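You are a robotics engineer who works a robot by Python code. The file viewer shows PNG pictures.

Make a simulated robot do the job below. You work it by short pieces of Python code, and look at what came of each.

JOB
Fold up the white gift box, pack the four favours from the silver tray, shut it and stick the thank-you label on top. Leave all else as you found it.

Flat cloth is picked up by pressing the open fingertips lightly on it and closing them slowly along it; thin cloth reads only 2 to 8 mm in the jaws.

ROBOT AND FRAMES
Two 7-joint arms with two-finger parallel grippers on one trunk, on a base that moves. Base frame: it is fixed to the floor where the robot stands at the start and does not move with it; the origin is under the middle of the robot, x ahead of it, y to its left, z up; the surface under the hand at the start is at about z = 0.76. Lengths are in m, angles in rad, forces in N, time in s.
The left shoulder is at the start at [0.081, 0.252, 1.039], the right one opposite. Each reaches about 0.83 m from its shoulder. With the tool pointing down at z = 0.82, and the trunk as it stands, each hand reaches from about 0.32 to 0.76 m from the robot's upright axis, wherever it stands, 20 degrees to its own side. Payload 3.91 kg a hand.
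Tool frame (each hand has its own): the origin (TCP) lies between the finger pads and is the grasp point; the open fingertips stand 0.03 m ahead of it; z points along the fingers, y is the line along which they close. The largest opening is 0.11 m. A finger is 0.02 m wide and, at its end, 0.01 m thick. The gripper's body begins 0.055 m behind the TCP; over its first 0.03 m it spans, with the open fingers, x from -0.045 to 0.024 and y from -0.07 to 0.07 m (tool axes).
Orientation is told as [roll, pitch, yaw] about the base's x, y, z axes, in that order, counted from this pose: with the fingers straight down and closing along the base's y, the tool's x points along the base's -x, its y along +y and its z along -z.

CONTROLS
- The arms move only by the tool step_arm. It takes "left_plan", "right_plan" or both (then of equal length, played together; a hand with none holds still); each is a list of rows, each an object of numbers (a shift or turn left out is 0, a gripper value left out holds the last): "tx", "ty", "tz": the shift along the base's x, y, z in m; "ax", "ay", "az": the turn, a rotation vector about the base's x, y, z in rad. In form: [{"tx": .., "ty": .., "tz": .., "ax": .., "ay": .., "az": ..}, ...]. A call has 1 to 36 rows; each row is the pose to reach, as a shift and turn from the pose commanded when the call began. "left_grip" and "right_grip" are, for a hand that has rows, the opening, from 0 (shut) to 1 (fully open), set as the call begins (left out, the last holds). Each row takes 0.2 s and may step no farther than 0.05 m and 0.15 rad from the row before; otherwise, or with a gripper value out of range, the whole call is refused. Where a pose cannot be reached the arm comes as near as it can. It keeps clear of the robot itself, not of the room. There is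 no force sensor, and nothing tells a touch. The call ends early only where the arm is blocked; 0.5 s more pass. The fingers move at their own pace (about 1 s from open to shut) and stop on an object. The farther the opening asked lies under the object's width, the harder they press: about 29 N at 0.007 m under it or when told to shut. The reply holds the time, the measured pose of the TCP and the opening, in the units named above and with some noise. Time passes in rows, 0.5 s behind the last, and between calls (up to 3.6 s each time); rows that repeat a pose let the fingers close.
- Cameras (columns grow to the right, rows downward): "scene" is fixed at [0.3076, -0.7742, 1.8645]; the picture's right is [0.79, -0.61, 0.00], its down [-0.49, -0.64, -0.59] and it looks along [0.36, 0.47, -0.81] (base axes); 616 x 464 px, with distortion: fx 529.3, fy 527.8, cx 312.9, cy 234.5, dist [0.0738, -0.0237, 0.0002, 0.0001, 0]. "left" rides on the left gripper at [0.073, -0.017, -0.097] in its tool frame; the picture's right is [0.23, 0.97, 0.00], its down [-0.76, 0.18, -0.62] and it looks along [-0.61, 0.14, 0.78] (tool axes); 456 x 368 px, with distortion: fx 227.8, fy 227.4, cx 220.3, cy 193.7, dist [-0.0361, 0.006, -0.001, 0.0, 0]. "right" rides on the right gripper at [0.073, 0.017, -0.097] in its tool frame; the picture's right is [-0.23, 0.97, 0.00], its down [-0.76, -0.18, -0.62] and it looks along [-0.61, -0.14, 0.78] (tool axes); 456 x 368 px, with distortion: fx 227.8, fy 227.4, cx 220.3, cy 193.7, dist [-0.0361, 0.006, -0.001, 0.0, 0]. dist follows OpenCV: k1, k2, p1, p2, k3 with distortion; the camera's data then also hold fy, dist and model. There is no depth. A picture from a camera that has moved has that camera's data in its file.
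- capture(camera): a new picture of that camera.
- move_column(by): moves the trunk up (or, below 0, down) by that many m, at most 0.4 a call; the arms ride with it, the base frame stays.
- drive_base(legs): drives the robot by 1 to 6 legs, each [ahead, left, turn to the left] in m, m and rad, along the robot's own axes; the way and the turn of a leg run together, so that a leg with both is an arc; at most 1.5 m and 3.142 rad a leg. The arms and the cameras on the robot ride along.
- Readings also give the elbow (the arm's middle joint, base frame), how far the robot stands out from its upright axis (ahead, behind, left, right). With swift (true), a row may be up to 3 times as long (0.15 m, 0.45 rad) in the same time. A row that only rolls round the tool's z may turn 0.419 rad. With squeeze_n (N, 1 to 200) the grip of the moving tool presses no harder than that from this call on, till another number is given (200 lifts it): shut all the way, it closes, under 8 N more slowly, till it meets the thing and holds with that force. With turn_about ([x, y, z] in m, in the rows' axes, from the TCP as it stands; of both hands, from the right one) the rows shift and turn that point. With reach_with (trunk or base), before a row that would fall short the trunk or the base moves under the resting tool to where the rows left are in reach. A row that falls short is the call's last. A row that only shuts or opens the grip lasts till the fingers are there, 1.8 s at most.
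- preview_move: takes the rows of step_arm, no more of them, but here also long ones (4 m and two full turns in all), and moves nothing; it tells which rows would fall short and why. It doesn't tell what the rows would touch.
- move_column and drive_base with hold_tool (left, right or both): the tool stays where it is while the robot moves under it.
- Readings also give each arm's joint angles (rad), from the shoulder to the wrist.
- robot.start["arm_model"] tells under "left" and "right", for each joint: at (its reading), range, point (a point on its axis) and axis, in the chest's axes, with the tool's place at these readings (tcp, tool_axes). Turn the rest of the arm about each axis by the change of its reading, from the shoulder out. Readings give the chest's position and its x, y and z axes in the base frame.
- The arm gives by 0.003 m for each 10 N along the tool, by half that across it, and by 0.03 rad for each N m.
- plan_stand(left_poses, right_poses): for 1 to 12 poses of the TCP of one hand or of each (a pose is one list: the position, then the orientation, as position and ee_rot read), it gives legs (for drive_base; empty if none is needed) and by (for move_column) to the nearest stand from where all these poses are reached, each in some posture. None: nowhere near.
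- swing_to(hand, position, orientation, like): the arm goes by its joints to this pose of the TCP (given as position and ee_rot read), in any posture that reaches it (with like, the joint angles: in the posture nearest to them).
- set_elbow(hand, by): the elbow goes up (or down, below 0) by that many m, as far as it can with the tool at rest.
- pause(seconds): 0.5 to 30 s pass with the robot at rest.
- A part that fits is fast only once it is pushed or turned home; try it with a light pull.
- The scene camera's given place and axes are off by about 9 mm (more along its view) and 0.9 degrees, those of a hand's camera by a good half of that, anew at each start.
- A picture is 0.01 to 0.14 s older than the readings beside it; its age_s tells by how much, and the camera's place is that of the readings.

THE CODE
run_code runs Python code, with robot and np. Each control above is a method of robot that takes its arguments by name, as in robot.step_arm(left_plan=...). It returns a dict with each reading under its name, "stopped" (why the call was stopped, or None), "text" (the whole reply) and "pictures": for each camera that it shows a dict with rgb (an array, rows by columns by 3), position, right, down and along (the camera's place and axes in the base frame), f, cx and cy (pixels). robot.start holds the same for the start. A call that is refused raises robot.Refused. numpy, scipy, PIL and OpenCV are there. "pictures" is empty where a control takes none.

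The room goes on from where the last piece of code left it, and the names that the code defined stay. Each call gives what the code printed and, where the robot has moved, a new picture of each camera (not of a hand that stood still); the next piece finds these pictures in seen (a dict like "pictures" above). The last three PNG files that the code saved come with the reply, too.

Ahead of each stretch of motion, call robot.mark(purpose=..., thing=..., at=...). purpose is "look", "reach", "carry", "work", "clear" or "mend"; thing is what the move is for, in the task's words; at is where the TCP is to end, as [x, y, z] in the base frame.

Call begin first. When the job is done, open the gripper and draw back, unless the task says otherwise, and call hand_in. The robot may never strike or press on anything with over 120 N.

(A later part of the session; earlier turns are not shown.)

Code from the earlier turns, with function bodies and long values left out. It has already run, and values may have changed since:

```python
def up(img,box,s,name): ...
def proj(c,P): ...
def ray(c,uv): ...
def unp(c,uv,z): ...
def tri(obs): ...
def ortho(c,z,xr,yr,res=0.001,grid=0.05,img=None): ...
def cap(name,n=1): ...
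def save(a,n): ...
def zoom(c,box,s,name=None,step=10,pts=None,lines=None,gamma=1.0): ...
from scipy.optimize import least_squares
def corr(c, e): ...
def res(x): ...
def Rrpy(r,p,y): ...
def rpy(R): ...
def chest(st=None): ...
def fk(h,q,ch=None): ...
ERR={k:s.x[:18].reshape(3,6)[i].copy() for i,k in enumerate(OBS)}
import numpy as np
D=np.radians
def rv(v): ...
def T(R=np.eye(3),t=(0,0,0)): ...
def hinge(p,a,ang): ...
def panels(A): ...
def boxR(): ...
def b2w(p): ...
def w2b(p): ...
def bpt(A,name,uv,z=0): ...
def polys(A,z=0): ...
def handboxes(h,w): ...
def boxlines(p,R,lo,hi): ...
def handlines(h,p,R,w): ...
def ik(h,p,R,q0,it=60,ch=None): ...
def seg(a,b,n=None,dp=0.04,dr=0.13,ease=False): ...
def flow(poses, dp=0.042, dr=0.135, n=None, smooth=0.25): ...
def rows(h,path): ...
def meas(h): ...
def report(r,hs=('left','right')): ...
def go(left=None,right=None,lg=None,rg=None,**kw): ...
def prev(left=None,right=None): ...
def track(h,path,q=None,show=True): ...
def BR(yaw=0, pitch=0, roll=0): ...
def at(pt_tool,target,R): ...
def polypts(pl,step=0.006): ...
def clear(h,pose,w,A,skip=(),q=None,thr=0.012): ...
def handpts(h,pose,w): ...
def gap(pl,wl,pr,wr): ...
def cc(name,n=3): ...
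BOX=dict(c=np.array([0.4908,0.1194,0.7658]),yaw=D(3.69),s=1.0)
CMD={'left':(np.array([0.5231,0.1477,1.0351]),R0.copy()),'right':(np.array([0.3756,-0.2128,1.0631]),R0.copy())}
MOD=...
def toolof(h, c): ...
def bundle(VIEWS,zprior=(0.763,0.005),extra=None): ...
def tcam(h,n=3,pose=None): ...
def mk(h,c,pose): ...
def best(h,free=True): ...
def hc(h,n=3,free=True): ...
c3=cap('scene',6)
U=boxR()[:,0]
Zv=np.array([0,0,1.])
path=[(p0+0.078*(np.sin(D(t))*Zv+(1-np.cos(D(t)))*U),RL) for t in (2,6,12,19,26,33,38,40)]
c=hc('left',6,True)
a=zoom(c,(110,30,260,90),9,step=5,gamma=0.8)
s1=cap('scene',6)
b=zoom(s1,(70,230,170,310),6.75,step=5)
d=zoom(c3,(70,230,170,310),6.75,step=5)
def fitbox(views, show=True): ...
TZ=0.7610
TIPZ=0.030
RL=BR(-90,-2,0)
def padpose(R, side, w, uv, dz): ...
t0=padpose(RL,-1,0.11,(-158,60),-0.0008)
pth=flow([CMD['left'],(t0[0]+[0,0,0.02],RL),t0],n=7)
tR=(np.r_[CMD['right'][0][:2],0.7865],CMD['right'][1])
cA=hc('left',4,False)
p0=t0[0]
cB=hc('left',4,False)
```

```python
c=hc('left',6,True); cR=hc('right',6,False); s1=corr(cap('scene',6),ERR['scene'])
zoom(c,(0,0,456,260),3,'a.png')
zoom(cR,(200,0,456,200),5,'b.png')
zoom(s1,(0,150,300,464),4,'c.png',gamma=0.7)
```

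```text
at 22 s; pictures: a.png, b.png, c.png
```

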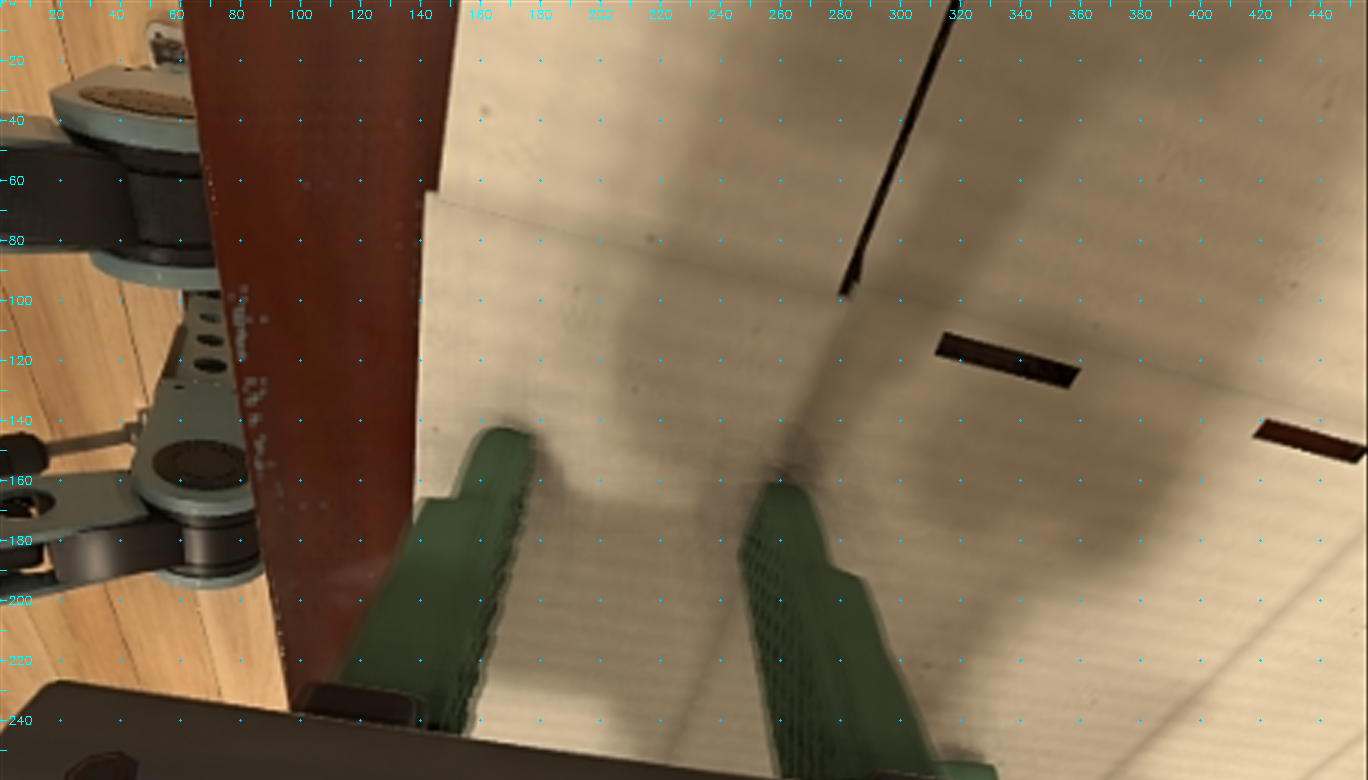

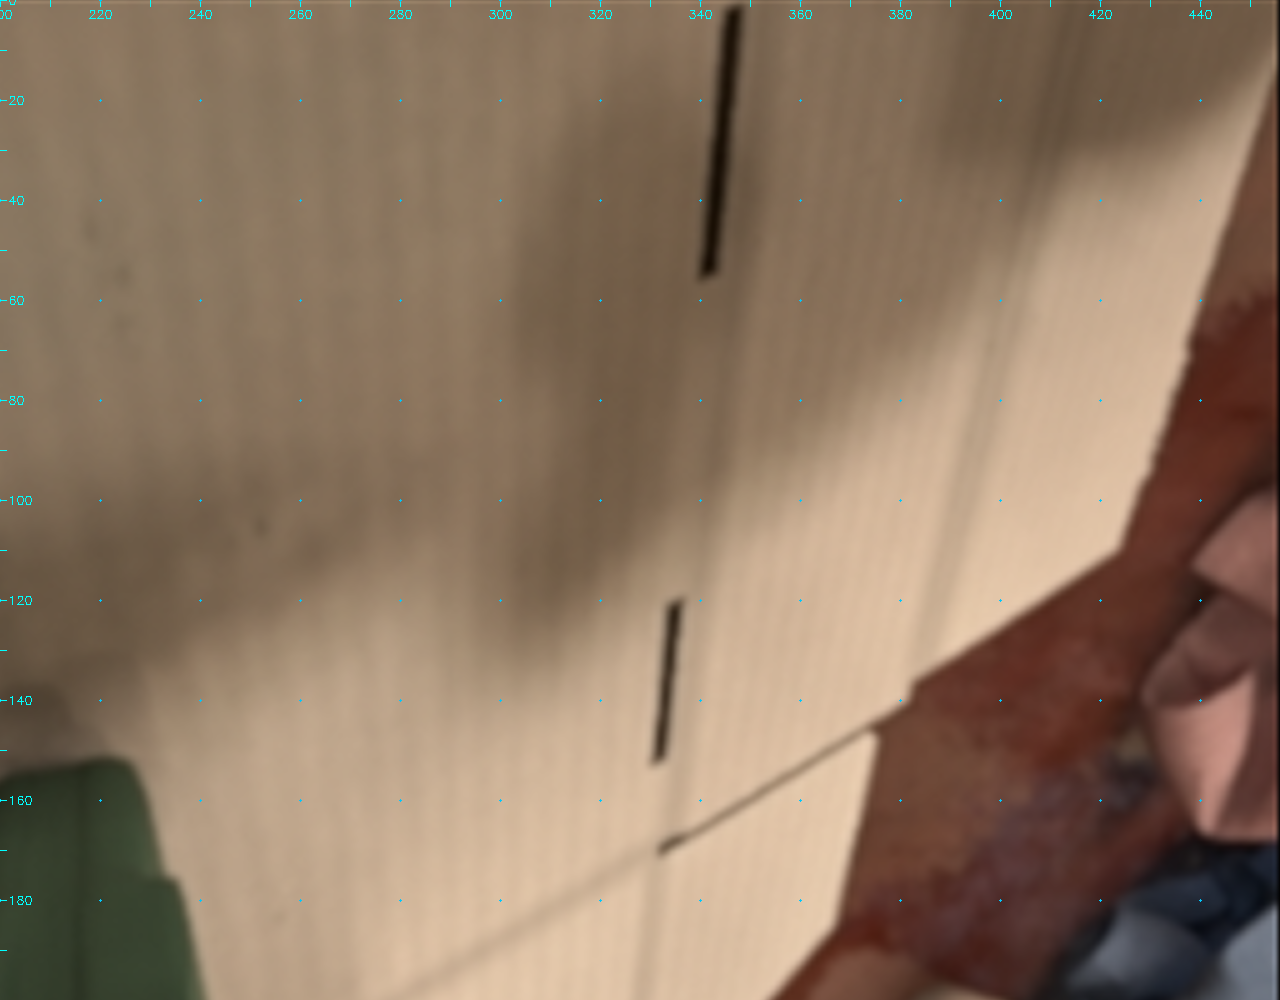

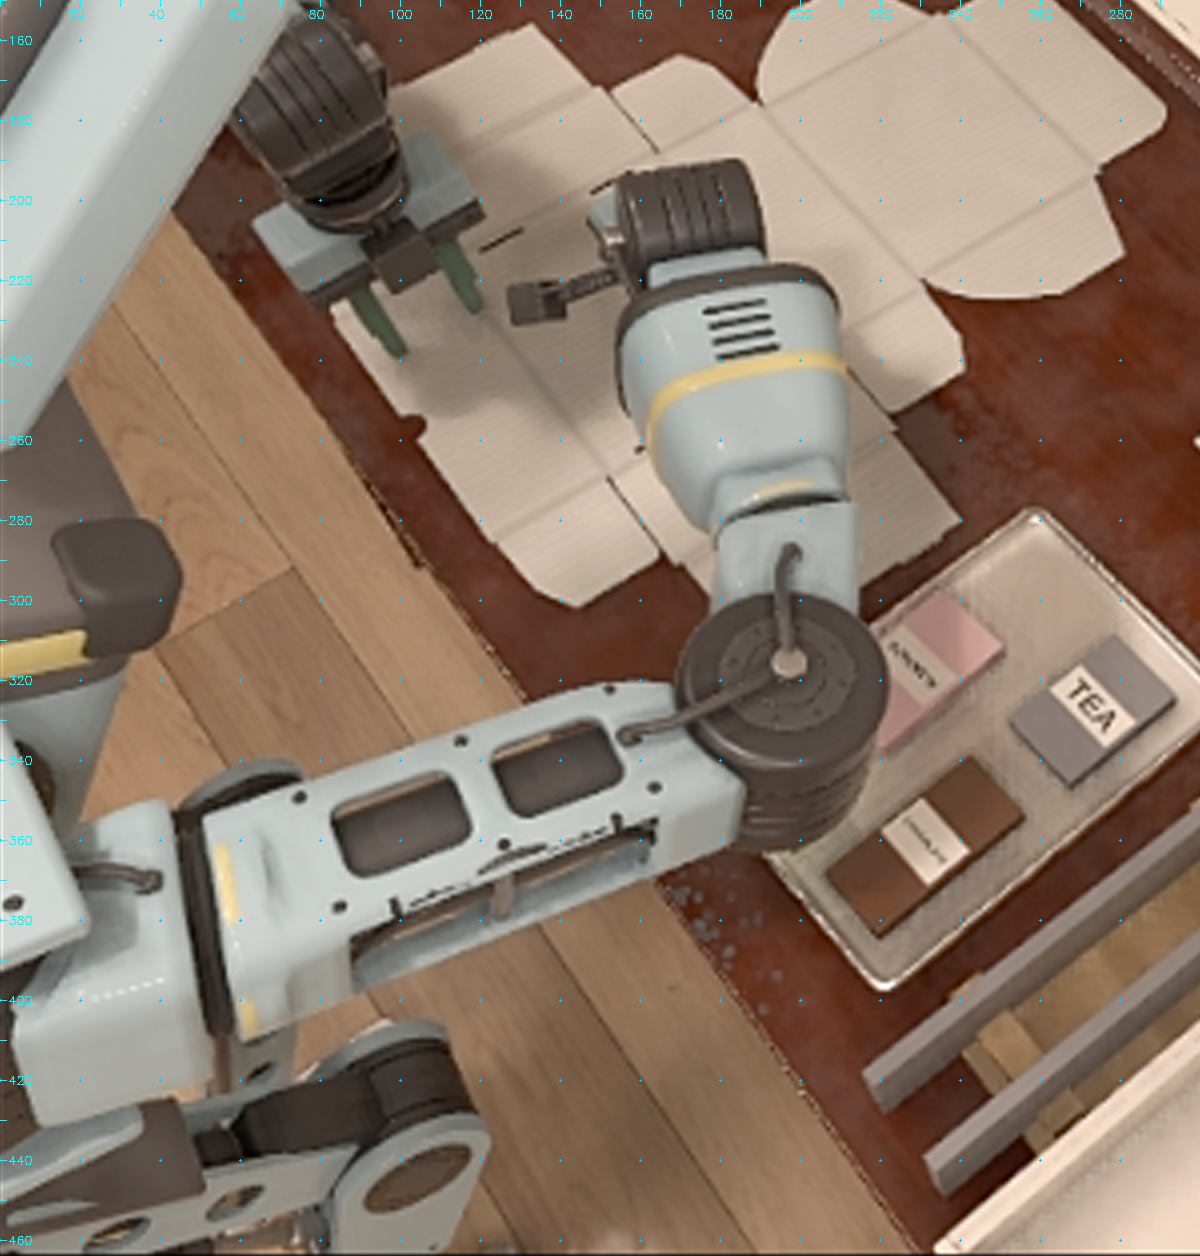

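```python
for uv in [(62,0),(75,100),(96,235)]: print(np.round(unp(c,uv,TZ),4))
fitbox([(c,dict(sLf0=(313.5,114),sLf1=(358,126),sLb0=(420,142.5),sLb1=(453.5,152),cLf=(281.5,98.5),fL=(141.7,63.5))),(cR,dict(sLb0=(335,120),sLb1=(331.5,152.5),sLf1=(341.5,55.5),cLb=(332,170.5),iLb=(424,110)))])
e=b2w((-154,60,0)); print('edge',e)
xe=unp(c,(82,150),TZ)[0]; dx=(xe-0.012)-e[0]; print('drag',dx)
pr,RR=CMD['right']; pr=np.array([0.5045,pr[1],0.7900])
pR=[(pr,RR)]+flow([(pr,RR),(pr+[dx-0.001,0,0],RR)],n=6)+[(pr+[dx,0,-0.002],RR)]
BOXs=dict(c=BOX['c'].copy()); BOX['c'][0]+=dx
RL=BR(-90,-4,0); hv=padpose(RL,-1,0.11,(-160,55),0.012)
pL=flow([CMD['left'],(CMD['left'][0]+[-0.01,0,0.006],RL),hv],n=7)
track('left',pL+[(hv[0]-[0,0,0.03],RL)]); prev(pL+[(hv[0]-[0,0,0.03],RL)],pR); print(hv[0])
```

```text
[0.2957 0.2397 0.761 ]
[0.2977 0.1954 0.761 ]
[0.3038 0.0809 0.761 ]
box [0.4914 0.1242] 2.28 res [-0.   0.9  0.3  0.7 -0.2  0.7  1.   0.6  0.7  0.6  0.2 -0.6  0.3 -0.3
  0.3 -0.   0.5 -1.7  0.4 -0.1  0.5 -0.2]
edge [0.33388452 0.17841288 0.7618    ]
drag -0.04676926293177991
left ik worst 0.0001 q [ 1.94  0.85 -1.64  2.49  1.23 -1.55  0.12] elbow [0.316 0.483 0.982]
every row is in reach
[0.33400586 0.17523768 0.80725182]
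at 24 s; pictures: scene, left
```

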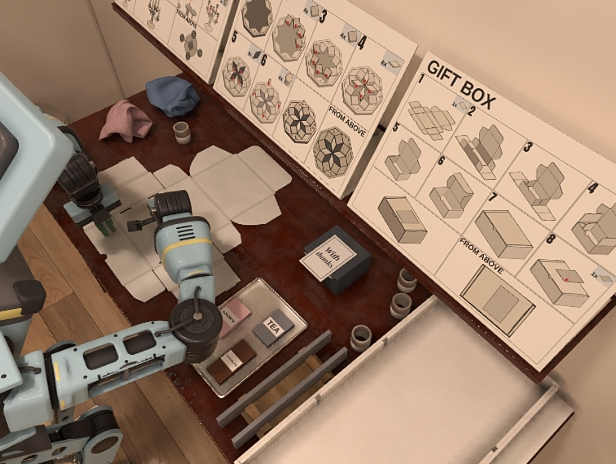

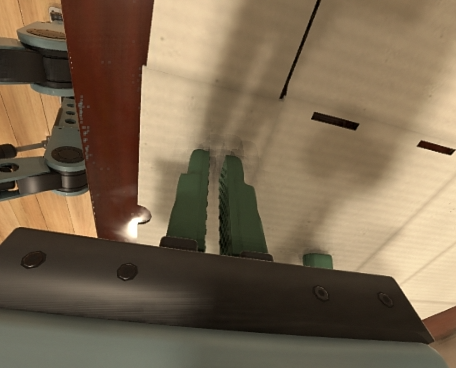

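```python
RL=BR(-90,-6,0); hv=padpose(RL,-1,0.11,(-159,48),0.010)
pL=flow([CMD['left'],(CMD['left'][0]+[-0.01,0,0.006],RL),hv],n=7)
low=(hv[0]-[0,0,0.018],RL)
q=track('left',pL+[low]); print(gap(low,0.11,pR[-1],0))
txt=robot.preview_move(left_plan=rows('left',pL+[low]),right_plan=rows('right',pR))['text']; print(txt)
if 'every row' in txt:
    robot.mark(purpose='carry',thing='white gift box (front wall over the table edge)',at=[float(x) for x in pR[-1][0]])
    r=go(pL,pR,lg=1.0,squeeze_n=200)
    c=hc('left',4,True); cR=hc('right',4,False)
    zoom(c,(0,0,456,260),3,'a.png',lines=list(polys({},1.3).values()))
```

```text
left ik worst 0.0029 q [ 1.97  0.82 -1.64  2.51  1.23 -1.57  0.17] elbow [0.325 0.476 0.99 ]
34.0
left hand would fall short: row 7 (row 7: joint 4 at its end (1 is at the shoulder); short by 0.005 m and 0.0 rad; another posture of the arm reaches the last pose; with reach_with the robot looks for a place from which the rows are in reach)
at 24 s; pictures: scene, left
```

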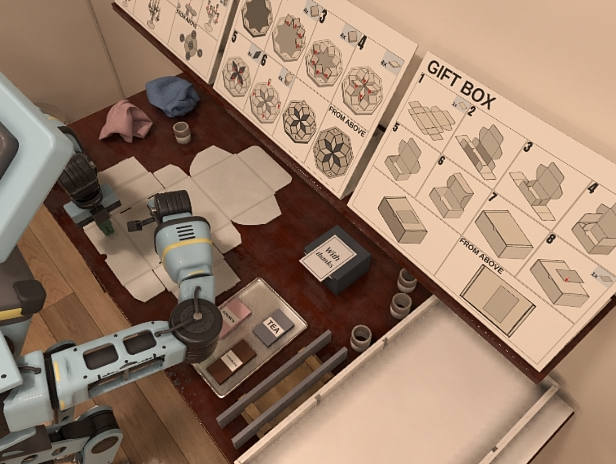

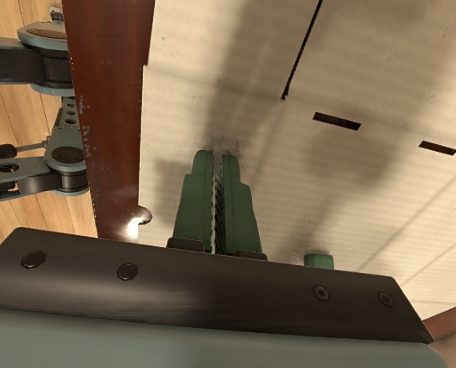

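```python
RL=BR(-90,-6,3); hv=padpose(RL,-1,0.11,(-159,30),0.010)
pL=flow([CMD['left'],(CMD['left'][0]+[-0.01,0,0.006],RL),hv],n=7)
low=(hv[0]-[0,0,0.018],RL)
q=track('left',pL+[low]); print([gap(a,0.11,b,0) for a,b in zip(pL+[low],pR)])
up_=[(low[0]+0.078*(np.sin(D(t))*Zv+(1-np.cos(D(t)))*U),RL) for t in (10,20,30,45)]
txt=robot.preview_move(left_plan=rows('left',pL+[low]+up_),right_plan=rows('right',pR+[pR[-1]]*4))['text']; print(txt)
if 'every row' in txt:
    robot.mark(purpose='carry',thing='white gift box (front wall over the table edge)',at=[float(x) for x in pR[-1][0]])
    r=go(pL,pR,lg=1.0,squeeze_n=200)
    c=hc('left',4,True); cR=hc('right',4,False)
    zoom(c,(0,0,456,260),3,'a.png',lines=list(polys({},1.3).values()))
```

```text
left ik worst 0.0001 q [ 1.98  0.7  -1.63  2.47  1.26 -1.64  0.24] elbow [0.349 0.444 0.986]
[np.float64(33.9), np.float64(34.7), np.float64(32.3), np.float64(31.4), np.float64(30.7), np.float64(26.6), np.float64(24.3), np.float64(23.9)]
every row is in reach
left t 25.9 pos [0.3346 0.148  0.8073] err mm [-0.3 -0.2 -0.5] rot err deg [-0.2 -0.1 -0. ] w 0.1101 q [2.012, 0.707, -1.606, 2.487, 1.312, -1.656, 0.244]
right t 25.9 pos [0.4585 0.0931 0.7928] err mm [ 0.8 -0.1  4.8] rot err deg [ 0.4 -0.3 -0.2] w 0.0002 q [1.873, 0.248, -1.484, 1.716, -1.744, 1.105, -1.778]
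["left joints allow a turn about the tool's z of: [3.316, -2.793]", "right joints allow a turn about the tool's z of: [5.236, -1.222]"]
at 26 s; pictures: scene, right, left, a.png
```

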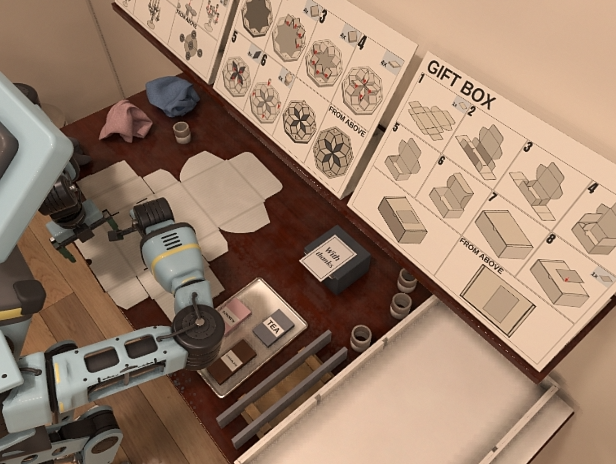

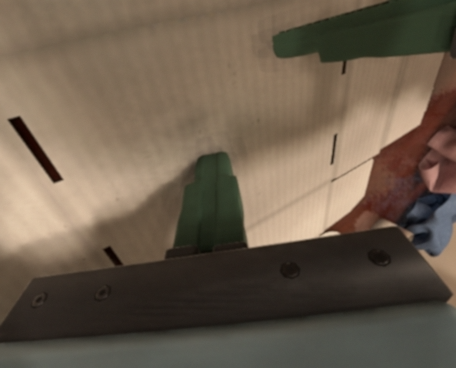

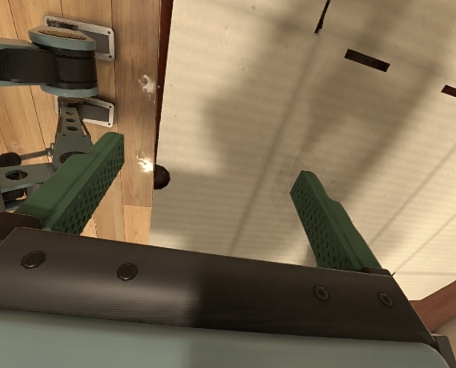

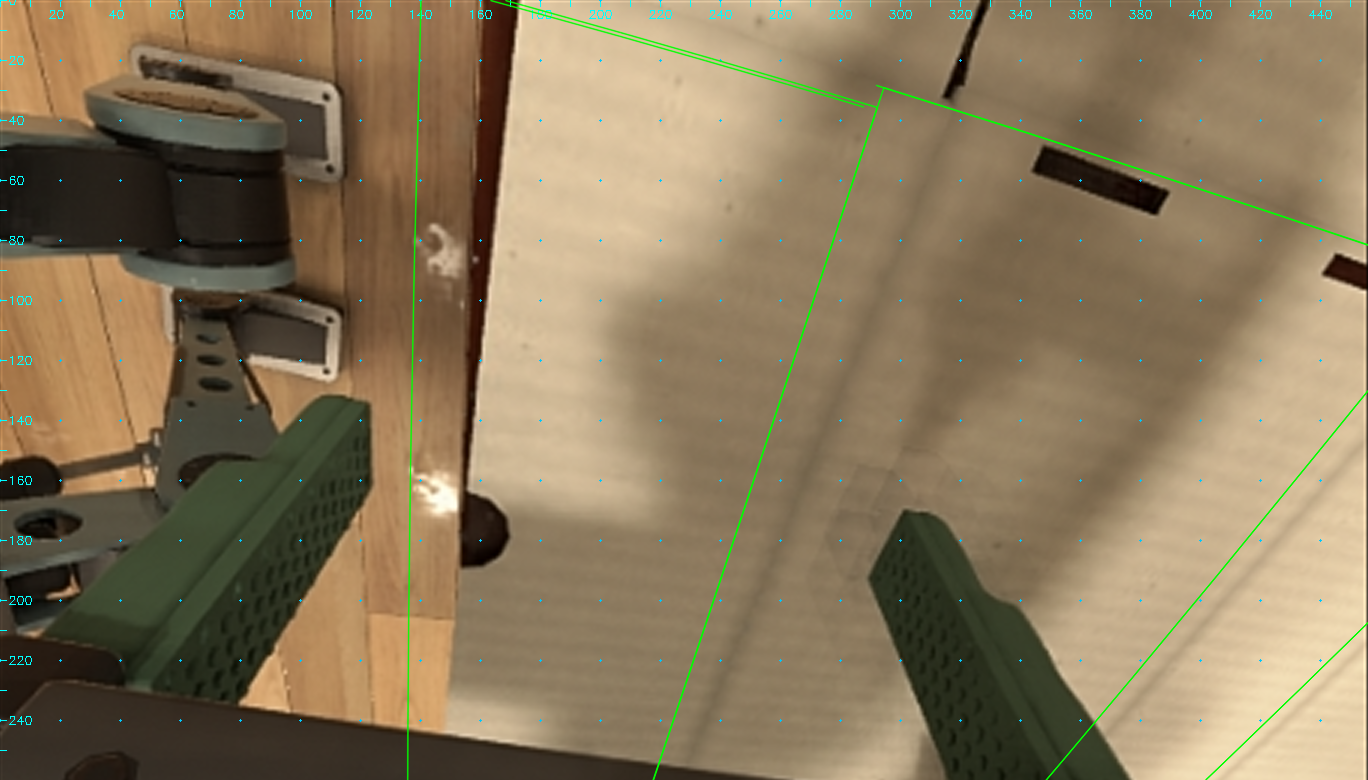

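```python
MOD.update(notch=(-143.6,-1.0))
fitbox([(c,dict(sLf0=(346,52.5),sLf1=(387.5,68),sLb0=(443,88),cLf=(316,32),notch=(169.5,178))),(cR,dict(sLb0=(334.5,134.5),sLb1=(333,164),sLf1=(343.5,73),cLb=(332,181),sRf0=(15,119),sRf1=(57,181),sRb0=(108,248)))])
e=b2w((-154,30,0)); print('edge',e,unp(c,(155,150),TZ), CMD['left'][0]+CMD['left'][1]@[0,-0.055,0.03])
dx=(0.2895-e[0])/0.75; print(dx)
pr,RR=CMD['right']
pR=flow([(pr,RR),(pr+[dx,0,0],RR)],n=4)
robot.mark(purpose='carry',thing='white gift box (front wall over the table edge)',at=[float(x) for x in pR[-1][0]])
r=go(None,pR)
c=hc('left',4,True); cR=hc('right',4,False)
zoom(c,(0,0,456,260),3,'a.png'); zoom(cR,(0,0,456,260),3,'b.png')
```

```text
box [0.4566 0.1285] 1.06 res [ 1.  -2.3  1.6 -2.9  2.2 -2.7  1.4 -1.7 -0.9  0.2  1.7 -1.1 -0.7 -0.1
  0.1 -0.1  0.6 -0.3 -5.1  1.7 -0.6  3.1 -2.6  1.6]
edge [0.30090164 0.15585676 0.7618    ] [0.3003398  0.14408536 0.761     ] [0.28328366 0.14800535 0.77225406]
-0.015202188132577602
left t 27.0 pos [0.3347 0.1476 0.8074] err mm [-0.2 -0.6 -0.4] rot err deg [-0.2  0.   0. ] w 0.1101 q [2.014, 0.705, -1.604, 2.489, 1.312, -1.656, 0.244]
right t 27.0 pos [0.445  0.0914 0.7921] err mm [ 2.5 -1.8  4.1] rot err deg [ 0.3 -0.5 -0.3] w 0.0002 q [1.869, 0.257, -1.492, 1.77, -1.775, 1.105, -1.726]
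["right joints allow a turn about the tool's z of: [5.236, -1.222]"]
at 27 s; pictures: scene, right, a.png, b.png
```

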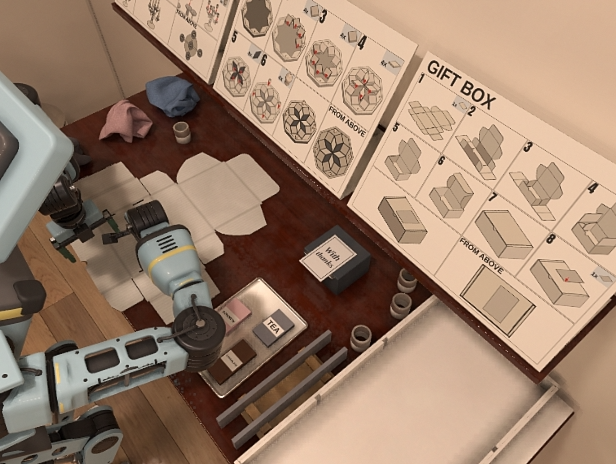

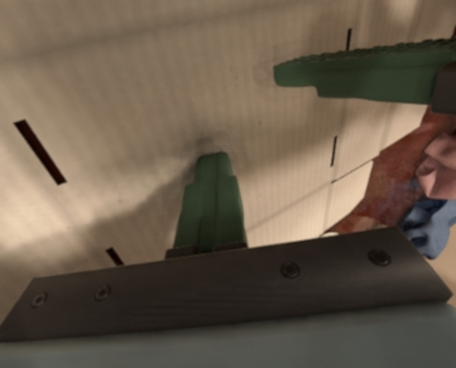

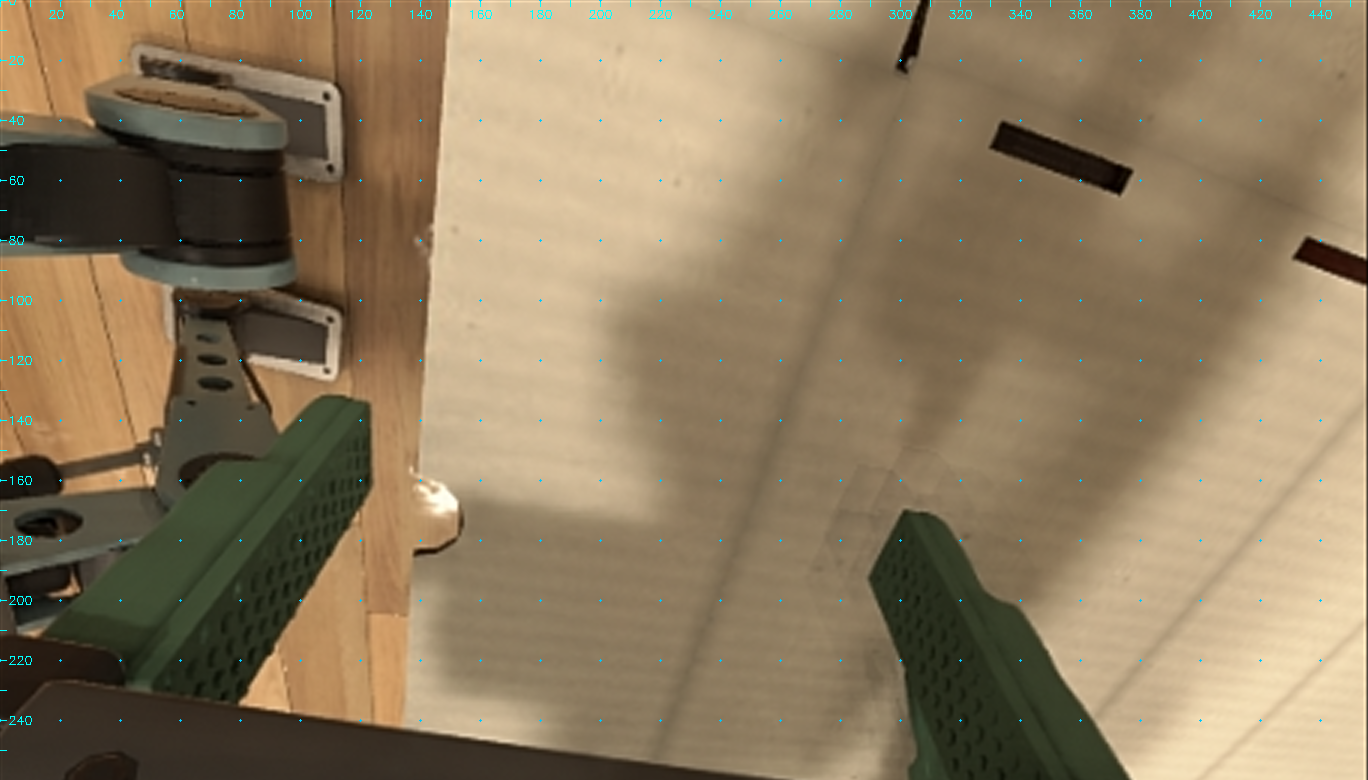

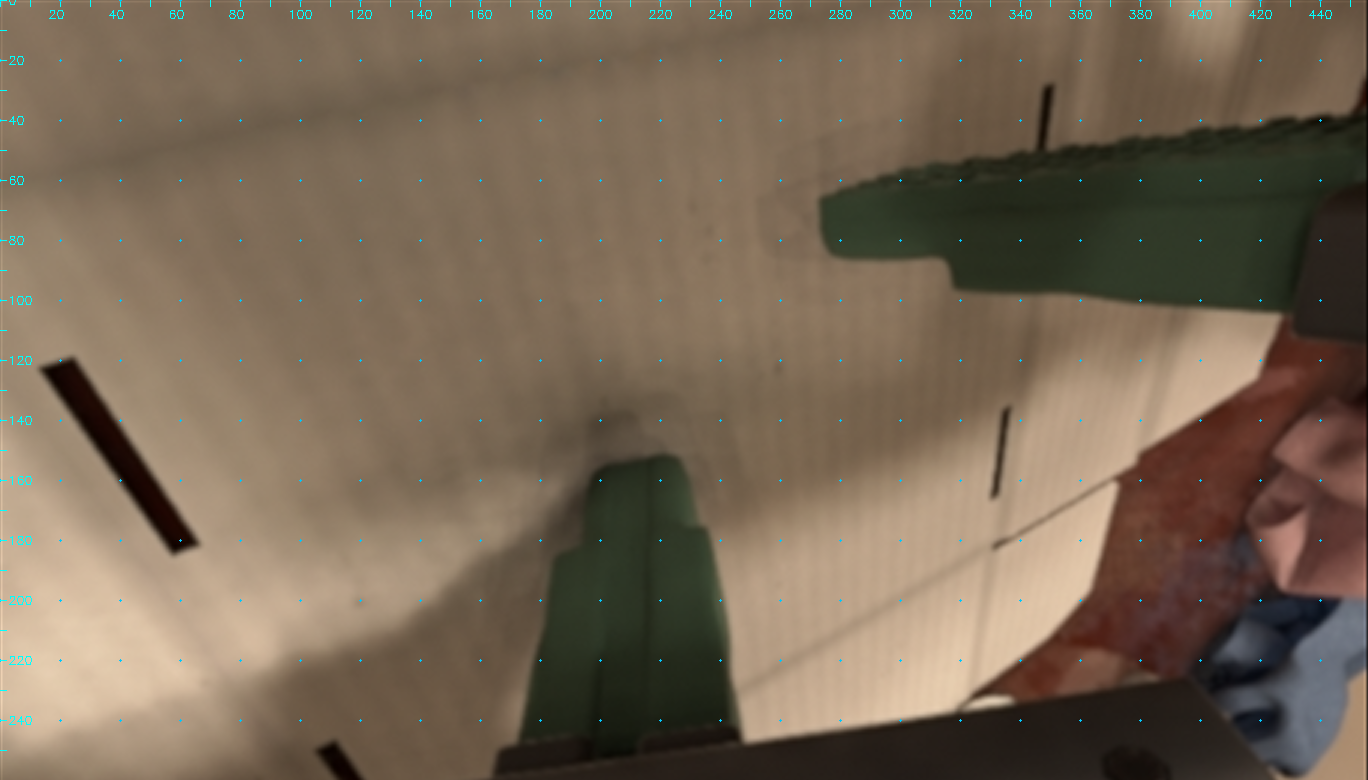

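```python
fitbox([(c,dict(sLf0=(332,44.7),sLf1=(375.5,60.7),sLb0=(433.3,82.5),cLf=(300,23.5),notch=(154,173))),(cR,dict(sLb0=(335.5,135.5),sLb1=(331.5,166),sLf0=(349.5,28),cLb=(331.5,182.5),sRf0=(19,120.5),sRf1=(62,183),sRb0=(108.5,248.5)))])
print('edge',b2w((-154,22,0)),unp(c,(140,145),0.763))
U=boxR()[:,0]; V=boxR()[:,1]
p0,RL=CMD['left']; low=(p0+[0.003,0,-0.018],RL)
robot.mark(purpose='work',thing='white gift box (front wall)',at=[float(x) for x in low[0]])
r=go(flow([CMD['left'],low],n=3),lg=0.0,squeeze_n=3)
cA=hc('left',2,False); zoom(cA,(60,60,360,260),4,'a.png')
```

```text
box [0.445  0.1283] 0.4 res [ 0.4 -1.3  0.7 -1.1  0.8 -0.9  1.4 -1.4 -1.9  0.8  1.7  0.9  1.4  0.5
  2.3 -0.4  1.4  0.6 -2.9  1.1 -1.3  1.8 -0.7  1.7]
edge [0.28965039 0.14935731 0.7618    ] [0.29081419 0.1465932  0.763     ]
left t 28.1 pos [0.3367 0.1479 0.7888] err mm [-1.2 -0.3 -1. ] rot err deg [ 0.   0.1 -0.1] w 0.0994 q [1.977, 0.705, -1.637, 2.466, 1.253, -1.639, 0.227]
right t 28.1 pos [0.445  0.0914 0.792 ] err mm [ 2.5 -1.8  4. ] rot err deg [ 0.3 -0.5 -0.3] w 0.0002 q [1.869, 0.257, -1.492, 1.77, -1.775, 1.105, -1.726]
["left joints allow a turn about the tool's z of: [3.316, -2.793]"]
at 28 s; pictures: scene, left, a.png
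```

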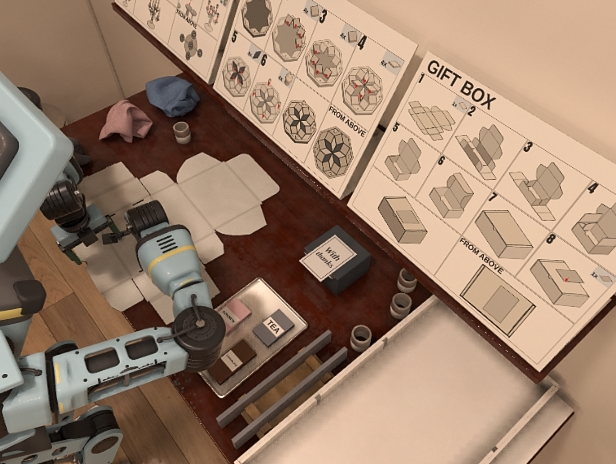

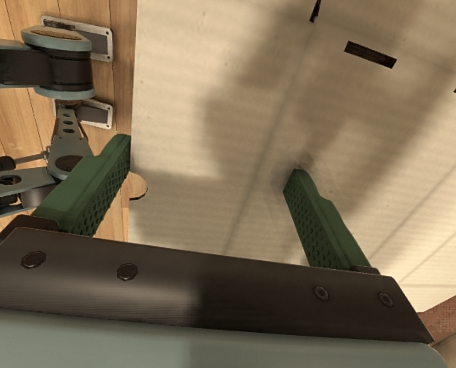

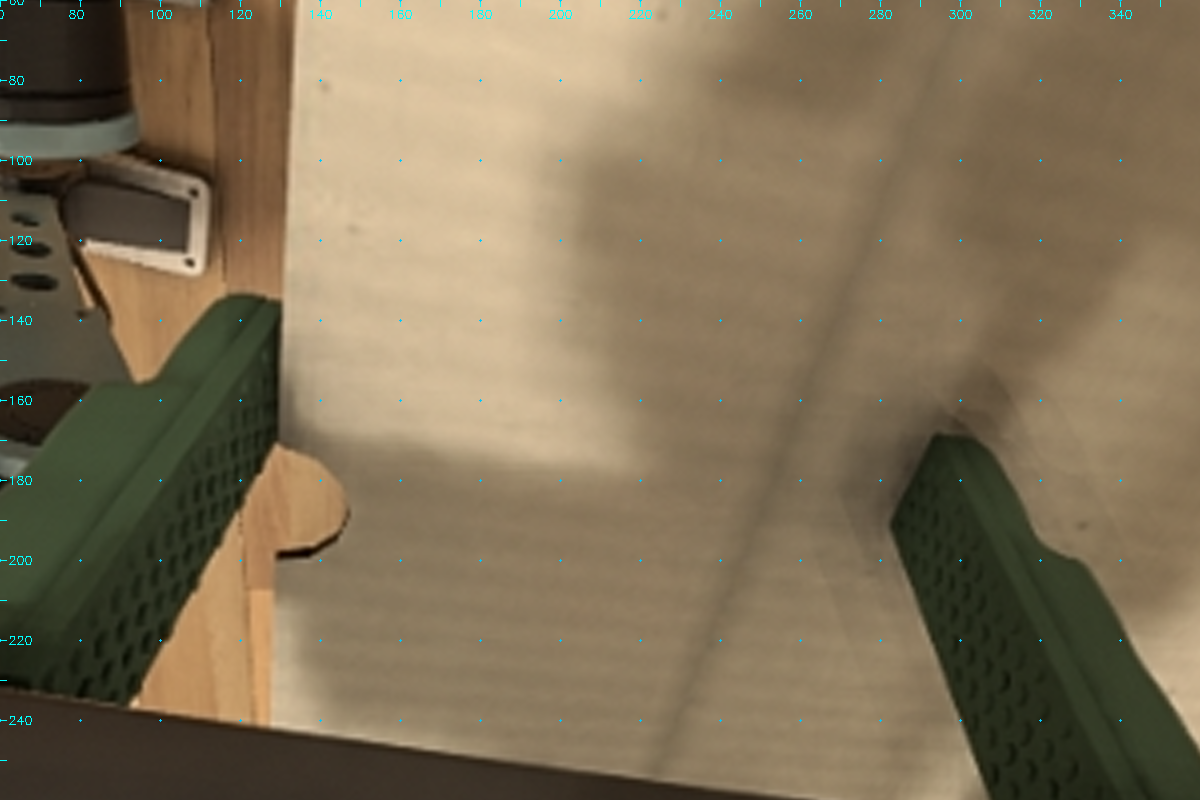

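```python
p0,RL=CMD['left']
path=[(p0+0.078*(np.sin(D(t))*Zv+(1-np.cos(D(t)))*U),RL) for t in (5,14,24,33,41,45)]
robot.mark(purpose='work',thing='white gift box (front wall)',at=[float(x) for x in path[-1][0]])
r=go(path)
c=hc('left',1,False)
zoom(c,(0,0,456,260),3,'a.png',lines=list(polys({'F':45},1.3).values()))
```

```text
left t 29.7 pos [0.3587 0.1495 0.8447] err mm [-2.   1.1 -0.2] rot err deg [ 0.2  0.6 -0.4] w 0.0972 q [2.086, 0.709, -1.529, 2.414, 1.449, -1.679, 0.155]
right t 29.7 pos [0.4451 0.0916 0.792 ] err mm [ 2.6 -1.6  4. ] rot err deg [ 0.3 -0.6 -0.3] w 0.0002 q [1.864, 0.257, -1.496, 1.765, -1.778, 1.1, -1.73]
["left joints allow a turn about the tool's z of: [3.142, -2.793]"]
at 30 s; pictures: scene, left, a.png
```

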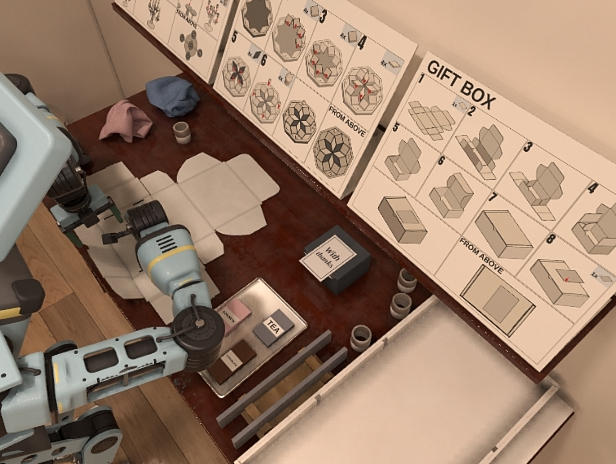

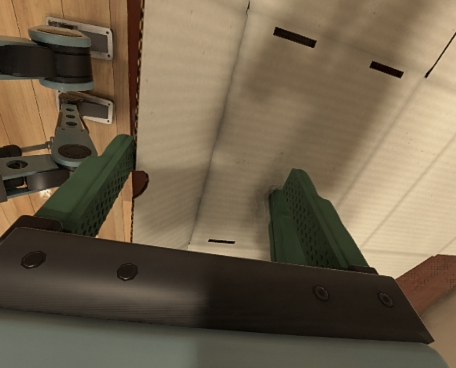

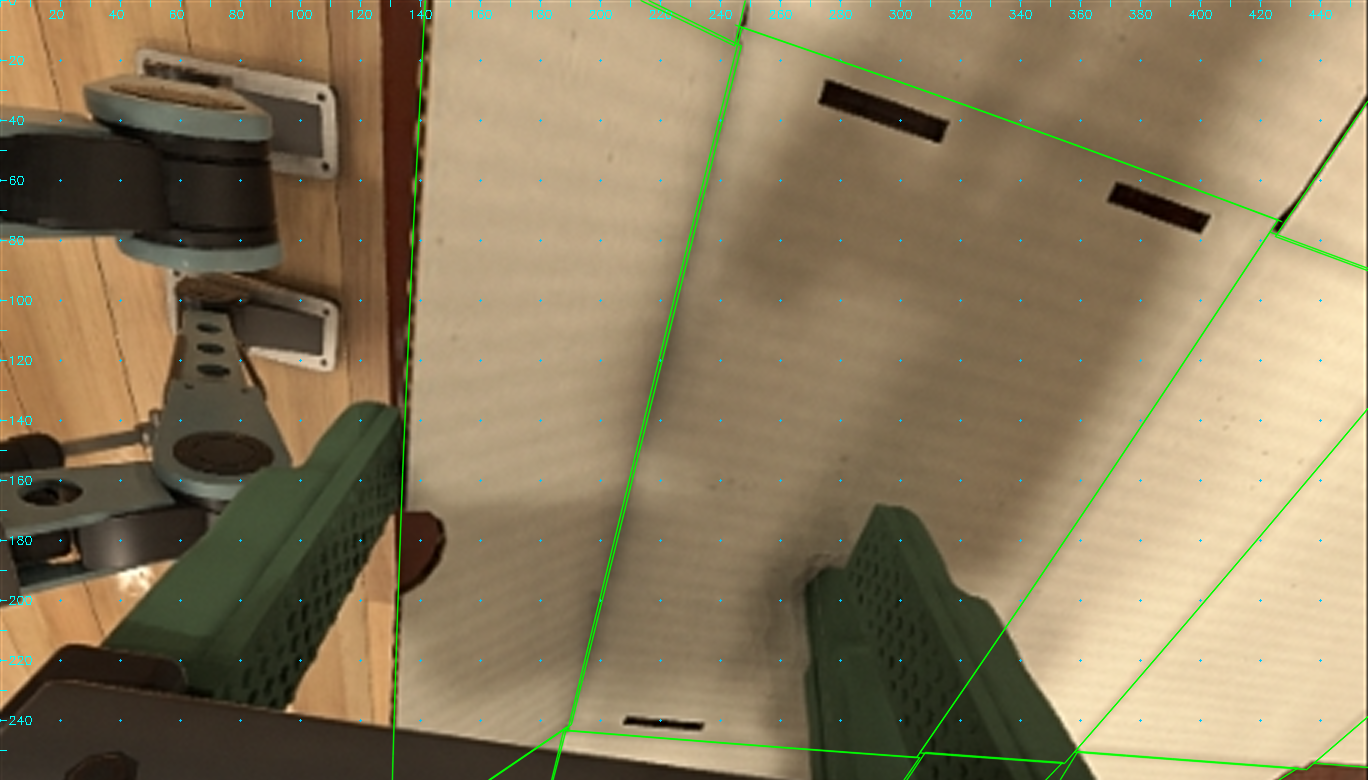

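```python
def tipat(R,side,w,uvz): return at((0,side*w/2,TIPZ),b2w(uvz),R)
pA=[(p0+0.078*(np.sin(D(t))*Zv+(1-np.cos(D(t)))*U),RL) for t in (54,65)]
print(w2b(pA[-1][0]+RL@[0,-0.0486,0.03]))
v0=w2b(pA[-1][0]+RL@[0,-0.0486,0.03])[1]
R1=BR(-90,0,0); W=0.06
way=[pA[-1],tipat(R1,-1,W,(-80,v0+4,48)),tipat(R1,-1,W,(-77.5+45*np.tan(D(30)),v0+8,45))]
pB=flow(way,n=6); pC=flow([way[-1],tipat(R1,-1,W,(-76-30,v0+10,45))],n=4)
track('left',pA+pB+pC); print([gap(a,W,meas('right'),0) for a in pB+pC])
for F in (60,90,120): print(F,clear('right',meas('right'),0,{'F':F},skip=('base',),thr=0.015))
print(clear('left',pB[-1],W,{'F':120},thr=0.015))
print(robot.preview_move(left_plan=rows('left',pA+pB+pC))['text'])
```

```text
[-106.34458762   20.85421515   63.32655053]
left ik worst 0.0001 q [ 2.05  0.78 -1.51  2.35  1.51 -1.61 -0.  ] elbow [0.335 0.466 1.016]
[np.float64(12.4), np.float64(5.9), np.float64(3.4), np.float64(3.2), np.float64(1.4), np.float64(4.4), np.float64(5.3), np.float64(1.4), np.float64(3.1), np.float64(3.5)]
60 []
90 []
120 [('eFR', 'body2', np.float64(15.0))]
[('F', 'f-', np.float64(1.3)), ('F', 'g-', np.float64(13.8))]
every row is in reach
at 32 s; pictures: scene
```

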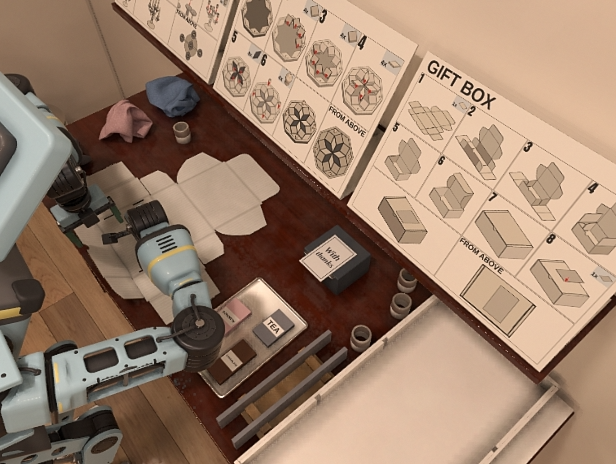

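```python
pad0=p0+RL@[0,-0.0486,0.03]
def arc(t,R): return at((0,-0.0486,0.03),pad0+0.078*(np.sin(D(t))*Zv+(1-np.cos(D(t)))*U),R)
pA=[arc(54,BR(-90,-5,-3)),arc(65,BR(-90,-4,-9))]
R1=BR(-90,0,-16)
way=[pA[-1],tipat(R1,-1,W,(-80,v0+12,48)),tipat(R1,-1,W,(-77.5+45*np.tan(D(30)),v0+22,45))]
pB=flow(way,n=6); pC=flow([way[-1],tipat(R1,-1,W,(-76-30,v0+22,45))],n=4)
track('left',pA+pB+pC); g=[gap(a,W,meas('right'),0) for a in pA+pB+pC]; print(g)
txt=robot.preview_move(left_plan=rows('left',pA+pB+pC))['text']; print(txt)
if 'every row' in txt and min(g)>15:
    robot.mark(purpose='work',thing='white gift box (front wall)',at=[float(x) for x in pB[-1][0]])
    r=go(pA)
    r=go(pB,lg=W/0.11,squeeze_n=10)
    cA=hc('left',2,False); sA=corr(cap('scene',2),ERR['scene'])
    r=go(pC)
    c=hc('left',3,True)
    zoom(cA,(0,0,456,260),3,'a.png',lines=list(polys({'F':120},1.3).values()))
    zoom(c,(0,0,456,260),3,'b.png',lines=list(polys({'F':90},1.3).values()))
```

```text
left ik worst 0.0001 q [ 1.94  1.04 -1.42  2.4   1.53 -1.35 -0.22] elbow [0.27  0.524 1.005]
[np.float64(14.4), np.float64(23.4), np.float64(24.1), np.float64(25.8), np.float64(28.1), np.float64(31.4), np.float64(33.4), np.float64(35.2), np.float64(35.0), np.float64(35.9), np.float64(37.3), np.float64(37.3)]
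every row is in reach
at 34 s; pictures: scene
```

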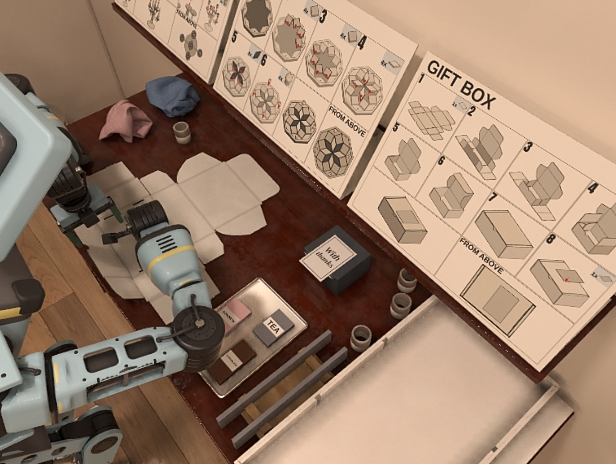

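```python
c=hc('left',1,False)
zoom(c,(0,0,456,260),3,'a.png',lines=list(polys({'F':45},1.3).values())+handlines('left',*best('left',False),0.0972)[:12])
```

```text
at 36 s; pictures: a.png
```

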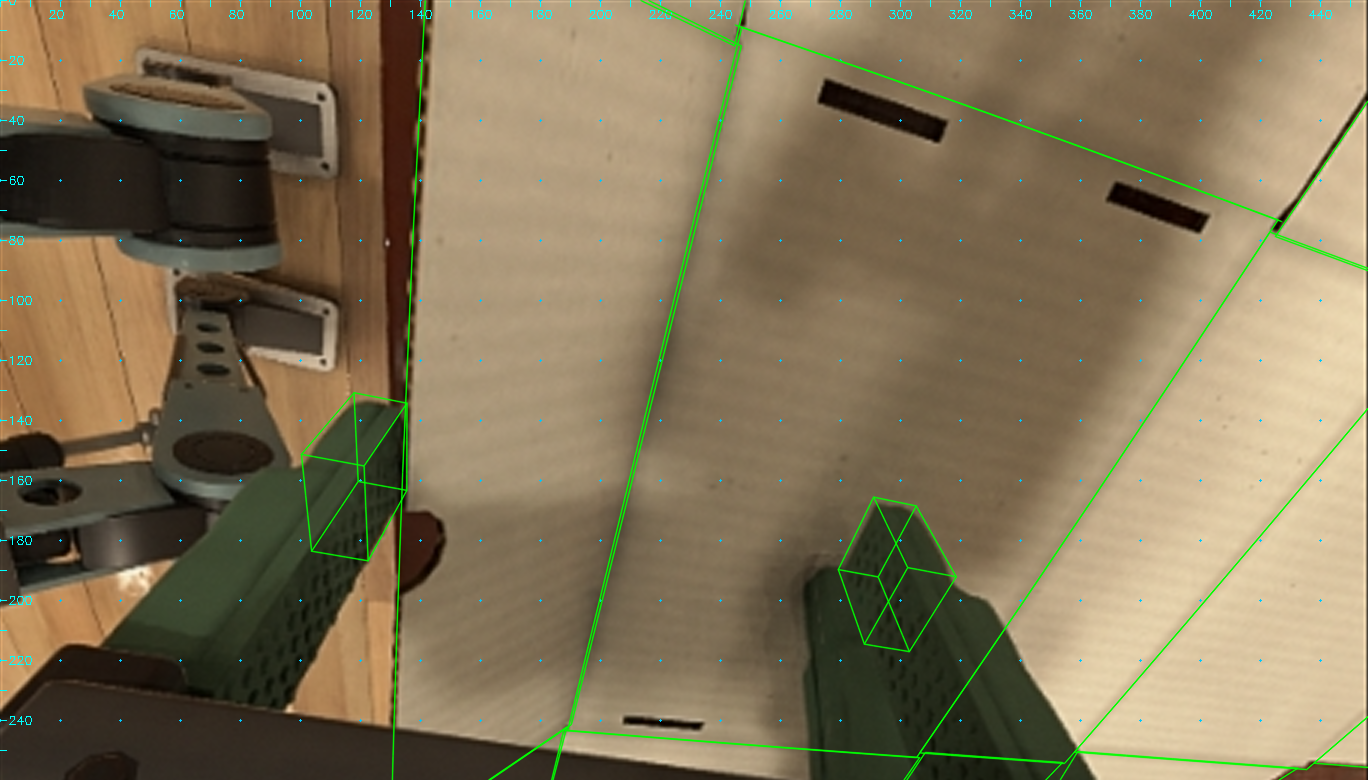

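```python
W=0.106
pA=[arc(54,BR(-90,-5,-3)),arc(63,BR(-90,-4,-8)),arc(68,BR(-90,-4,-10))]
way=[pA[-1],tipat(BR(-90,-3,-13),-1,W,(-109,v0+5,50)),tipat(R1,-1,W,(-80,v0+14,45)),tipat(R1,-1,W,(-77.5+45*np.tan(D(30)),v0+22,45))]
pB=flow(way,n=7,smooth=0.12); pC=flow([way[-1],tipat(R1,-1,W,(-76-42,v0+22,45))],n=5)
g=[gap(a,W,meas('right'),0) for a in pA+pB+pC]; print(g); print([np.round(w2b(p+R@[0,-W/2,.03])) for p,R in pB])
txt=robot.preview_move(left_plan=rows('left',pA+pB+pC))['text']; print(txt)
if 'every row' in txt and min(g)>10:
    robot.mark(purpose='work',thing='white gift box (front wall)',at=[float(x) for x in pB[-1][0]])
    r=go(pA)
    r=go(pB,lg=W/0.11,squeeze_n=10)
    cA=hc('left',2,False); sA=corr(cap('scene',2),ERR['scene'])
    r=go(pC)
    c=hc('left',3,True)
    zoom(cA,(0,0,456,260),3,'a.png',lines=list(polys({'F':120},1.3).values()))
    zoom(c,(0,0,456,260),3,'b.png',lines=list(polys({'F':90},1.3).values()))
```

```text
[np.float64(14.4), np.float64(21.6), np.float64(22.6), np.float64(24.5), np.float64(24.9), np.float64(26.1), np.float64(28.3), np.float64(31.1), np.float64(33.6), np.float64(35.1), np.float64(35.0), np.float64(34.7), np.float64(35.8), np.float64(36.6), np.float64(36.7)]
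[array([-108.,   23.,   58.]), array([-104.,   27.,   50.]), array([-92.,  31.,  47.]), array([-80.,  35.,  45.]), array([-67.,  39.,  45.]), array([-56.,  42.,  45.]), array([-52.,  43.,  45.])]
every row is in reach
left t 39.5 pos [0.3855 0.1554 0.8595] err mm [-2.3  0.7 -0.6] rot err deg [ 0.   0.3 -0.1] w 0.0834 q [2.033, 0.876, -1.417, 2.358, 1.51, -1.489, -0.08]
right t 39.5 pos [0.4449 0.0916 0.792 ] err mm [ 2.4 -1.6  4. ] rot err deg [ 0.3 -0.5 -0.3] w 0.0002 q [1.862, 0.255, -1.496, 1.765, -1.777, 1.1, -1.73]
["left joints allow a turn about the tool's z of: [2.793, -2.967]"]
left t 41.3 pos [0.4428 0.1795 0.8357] err mm [-2.9 -0.2 -0.3] rot err deg [0.  0.4 0.1] w 0.1061 q [1.977, 0.941, -1.424, 2.121, 1.597, -1.372, -0.4]
right t 41.3 pos [0.4435 0.0931 0.7918] err mm [ 1.  -0.1  3.8] rot err deg [ 0.5 -0.5 -0.2] w 0.0002 q [1.869, 0.255, -1.491, 1.77, -1.773, 1.103, -1.726]
["left joints allow a turn about the tool's z of: [2.618, -3.316]"]
left t 42.6 pos [0.378  0.179  0.8359] err mm [-0.7 -0.3 -0.1] rot err deg [0.1 0.  0.1] w 0.1056 q [1.95, 1.03, -1.41, 2.367, 1.548, -1.365, -0.243]
right t 42.6 pos [0.4435 0.093  0.7918] err mm [ 1.  -0.2  3.8] rot err deg [ 0.5 -0.4 -0.2] w 0.0002 q [1.868, 0.255, -1.491, 1.77, -1.773, 1.103, -1.726]
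["left joints allow a turn about the tool's z of: [2.618, -3.142]"]
at 43 s; pictures: scene, left, a.png, b.png
```

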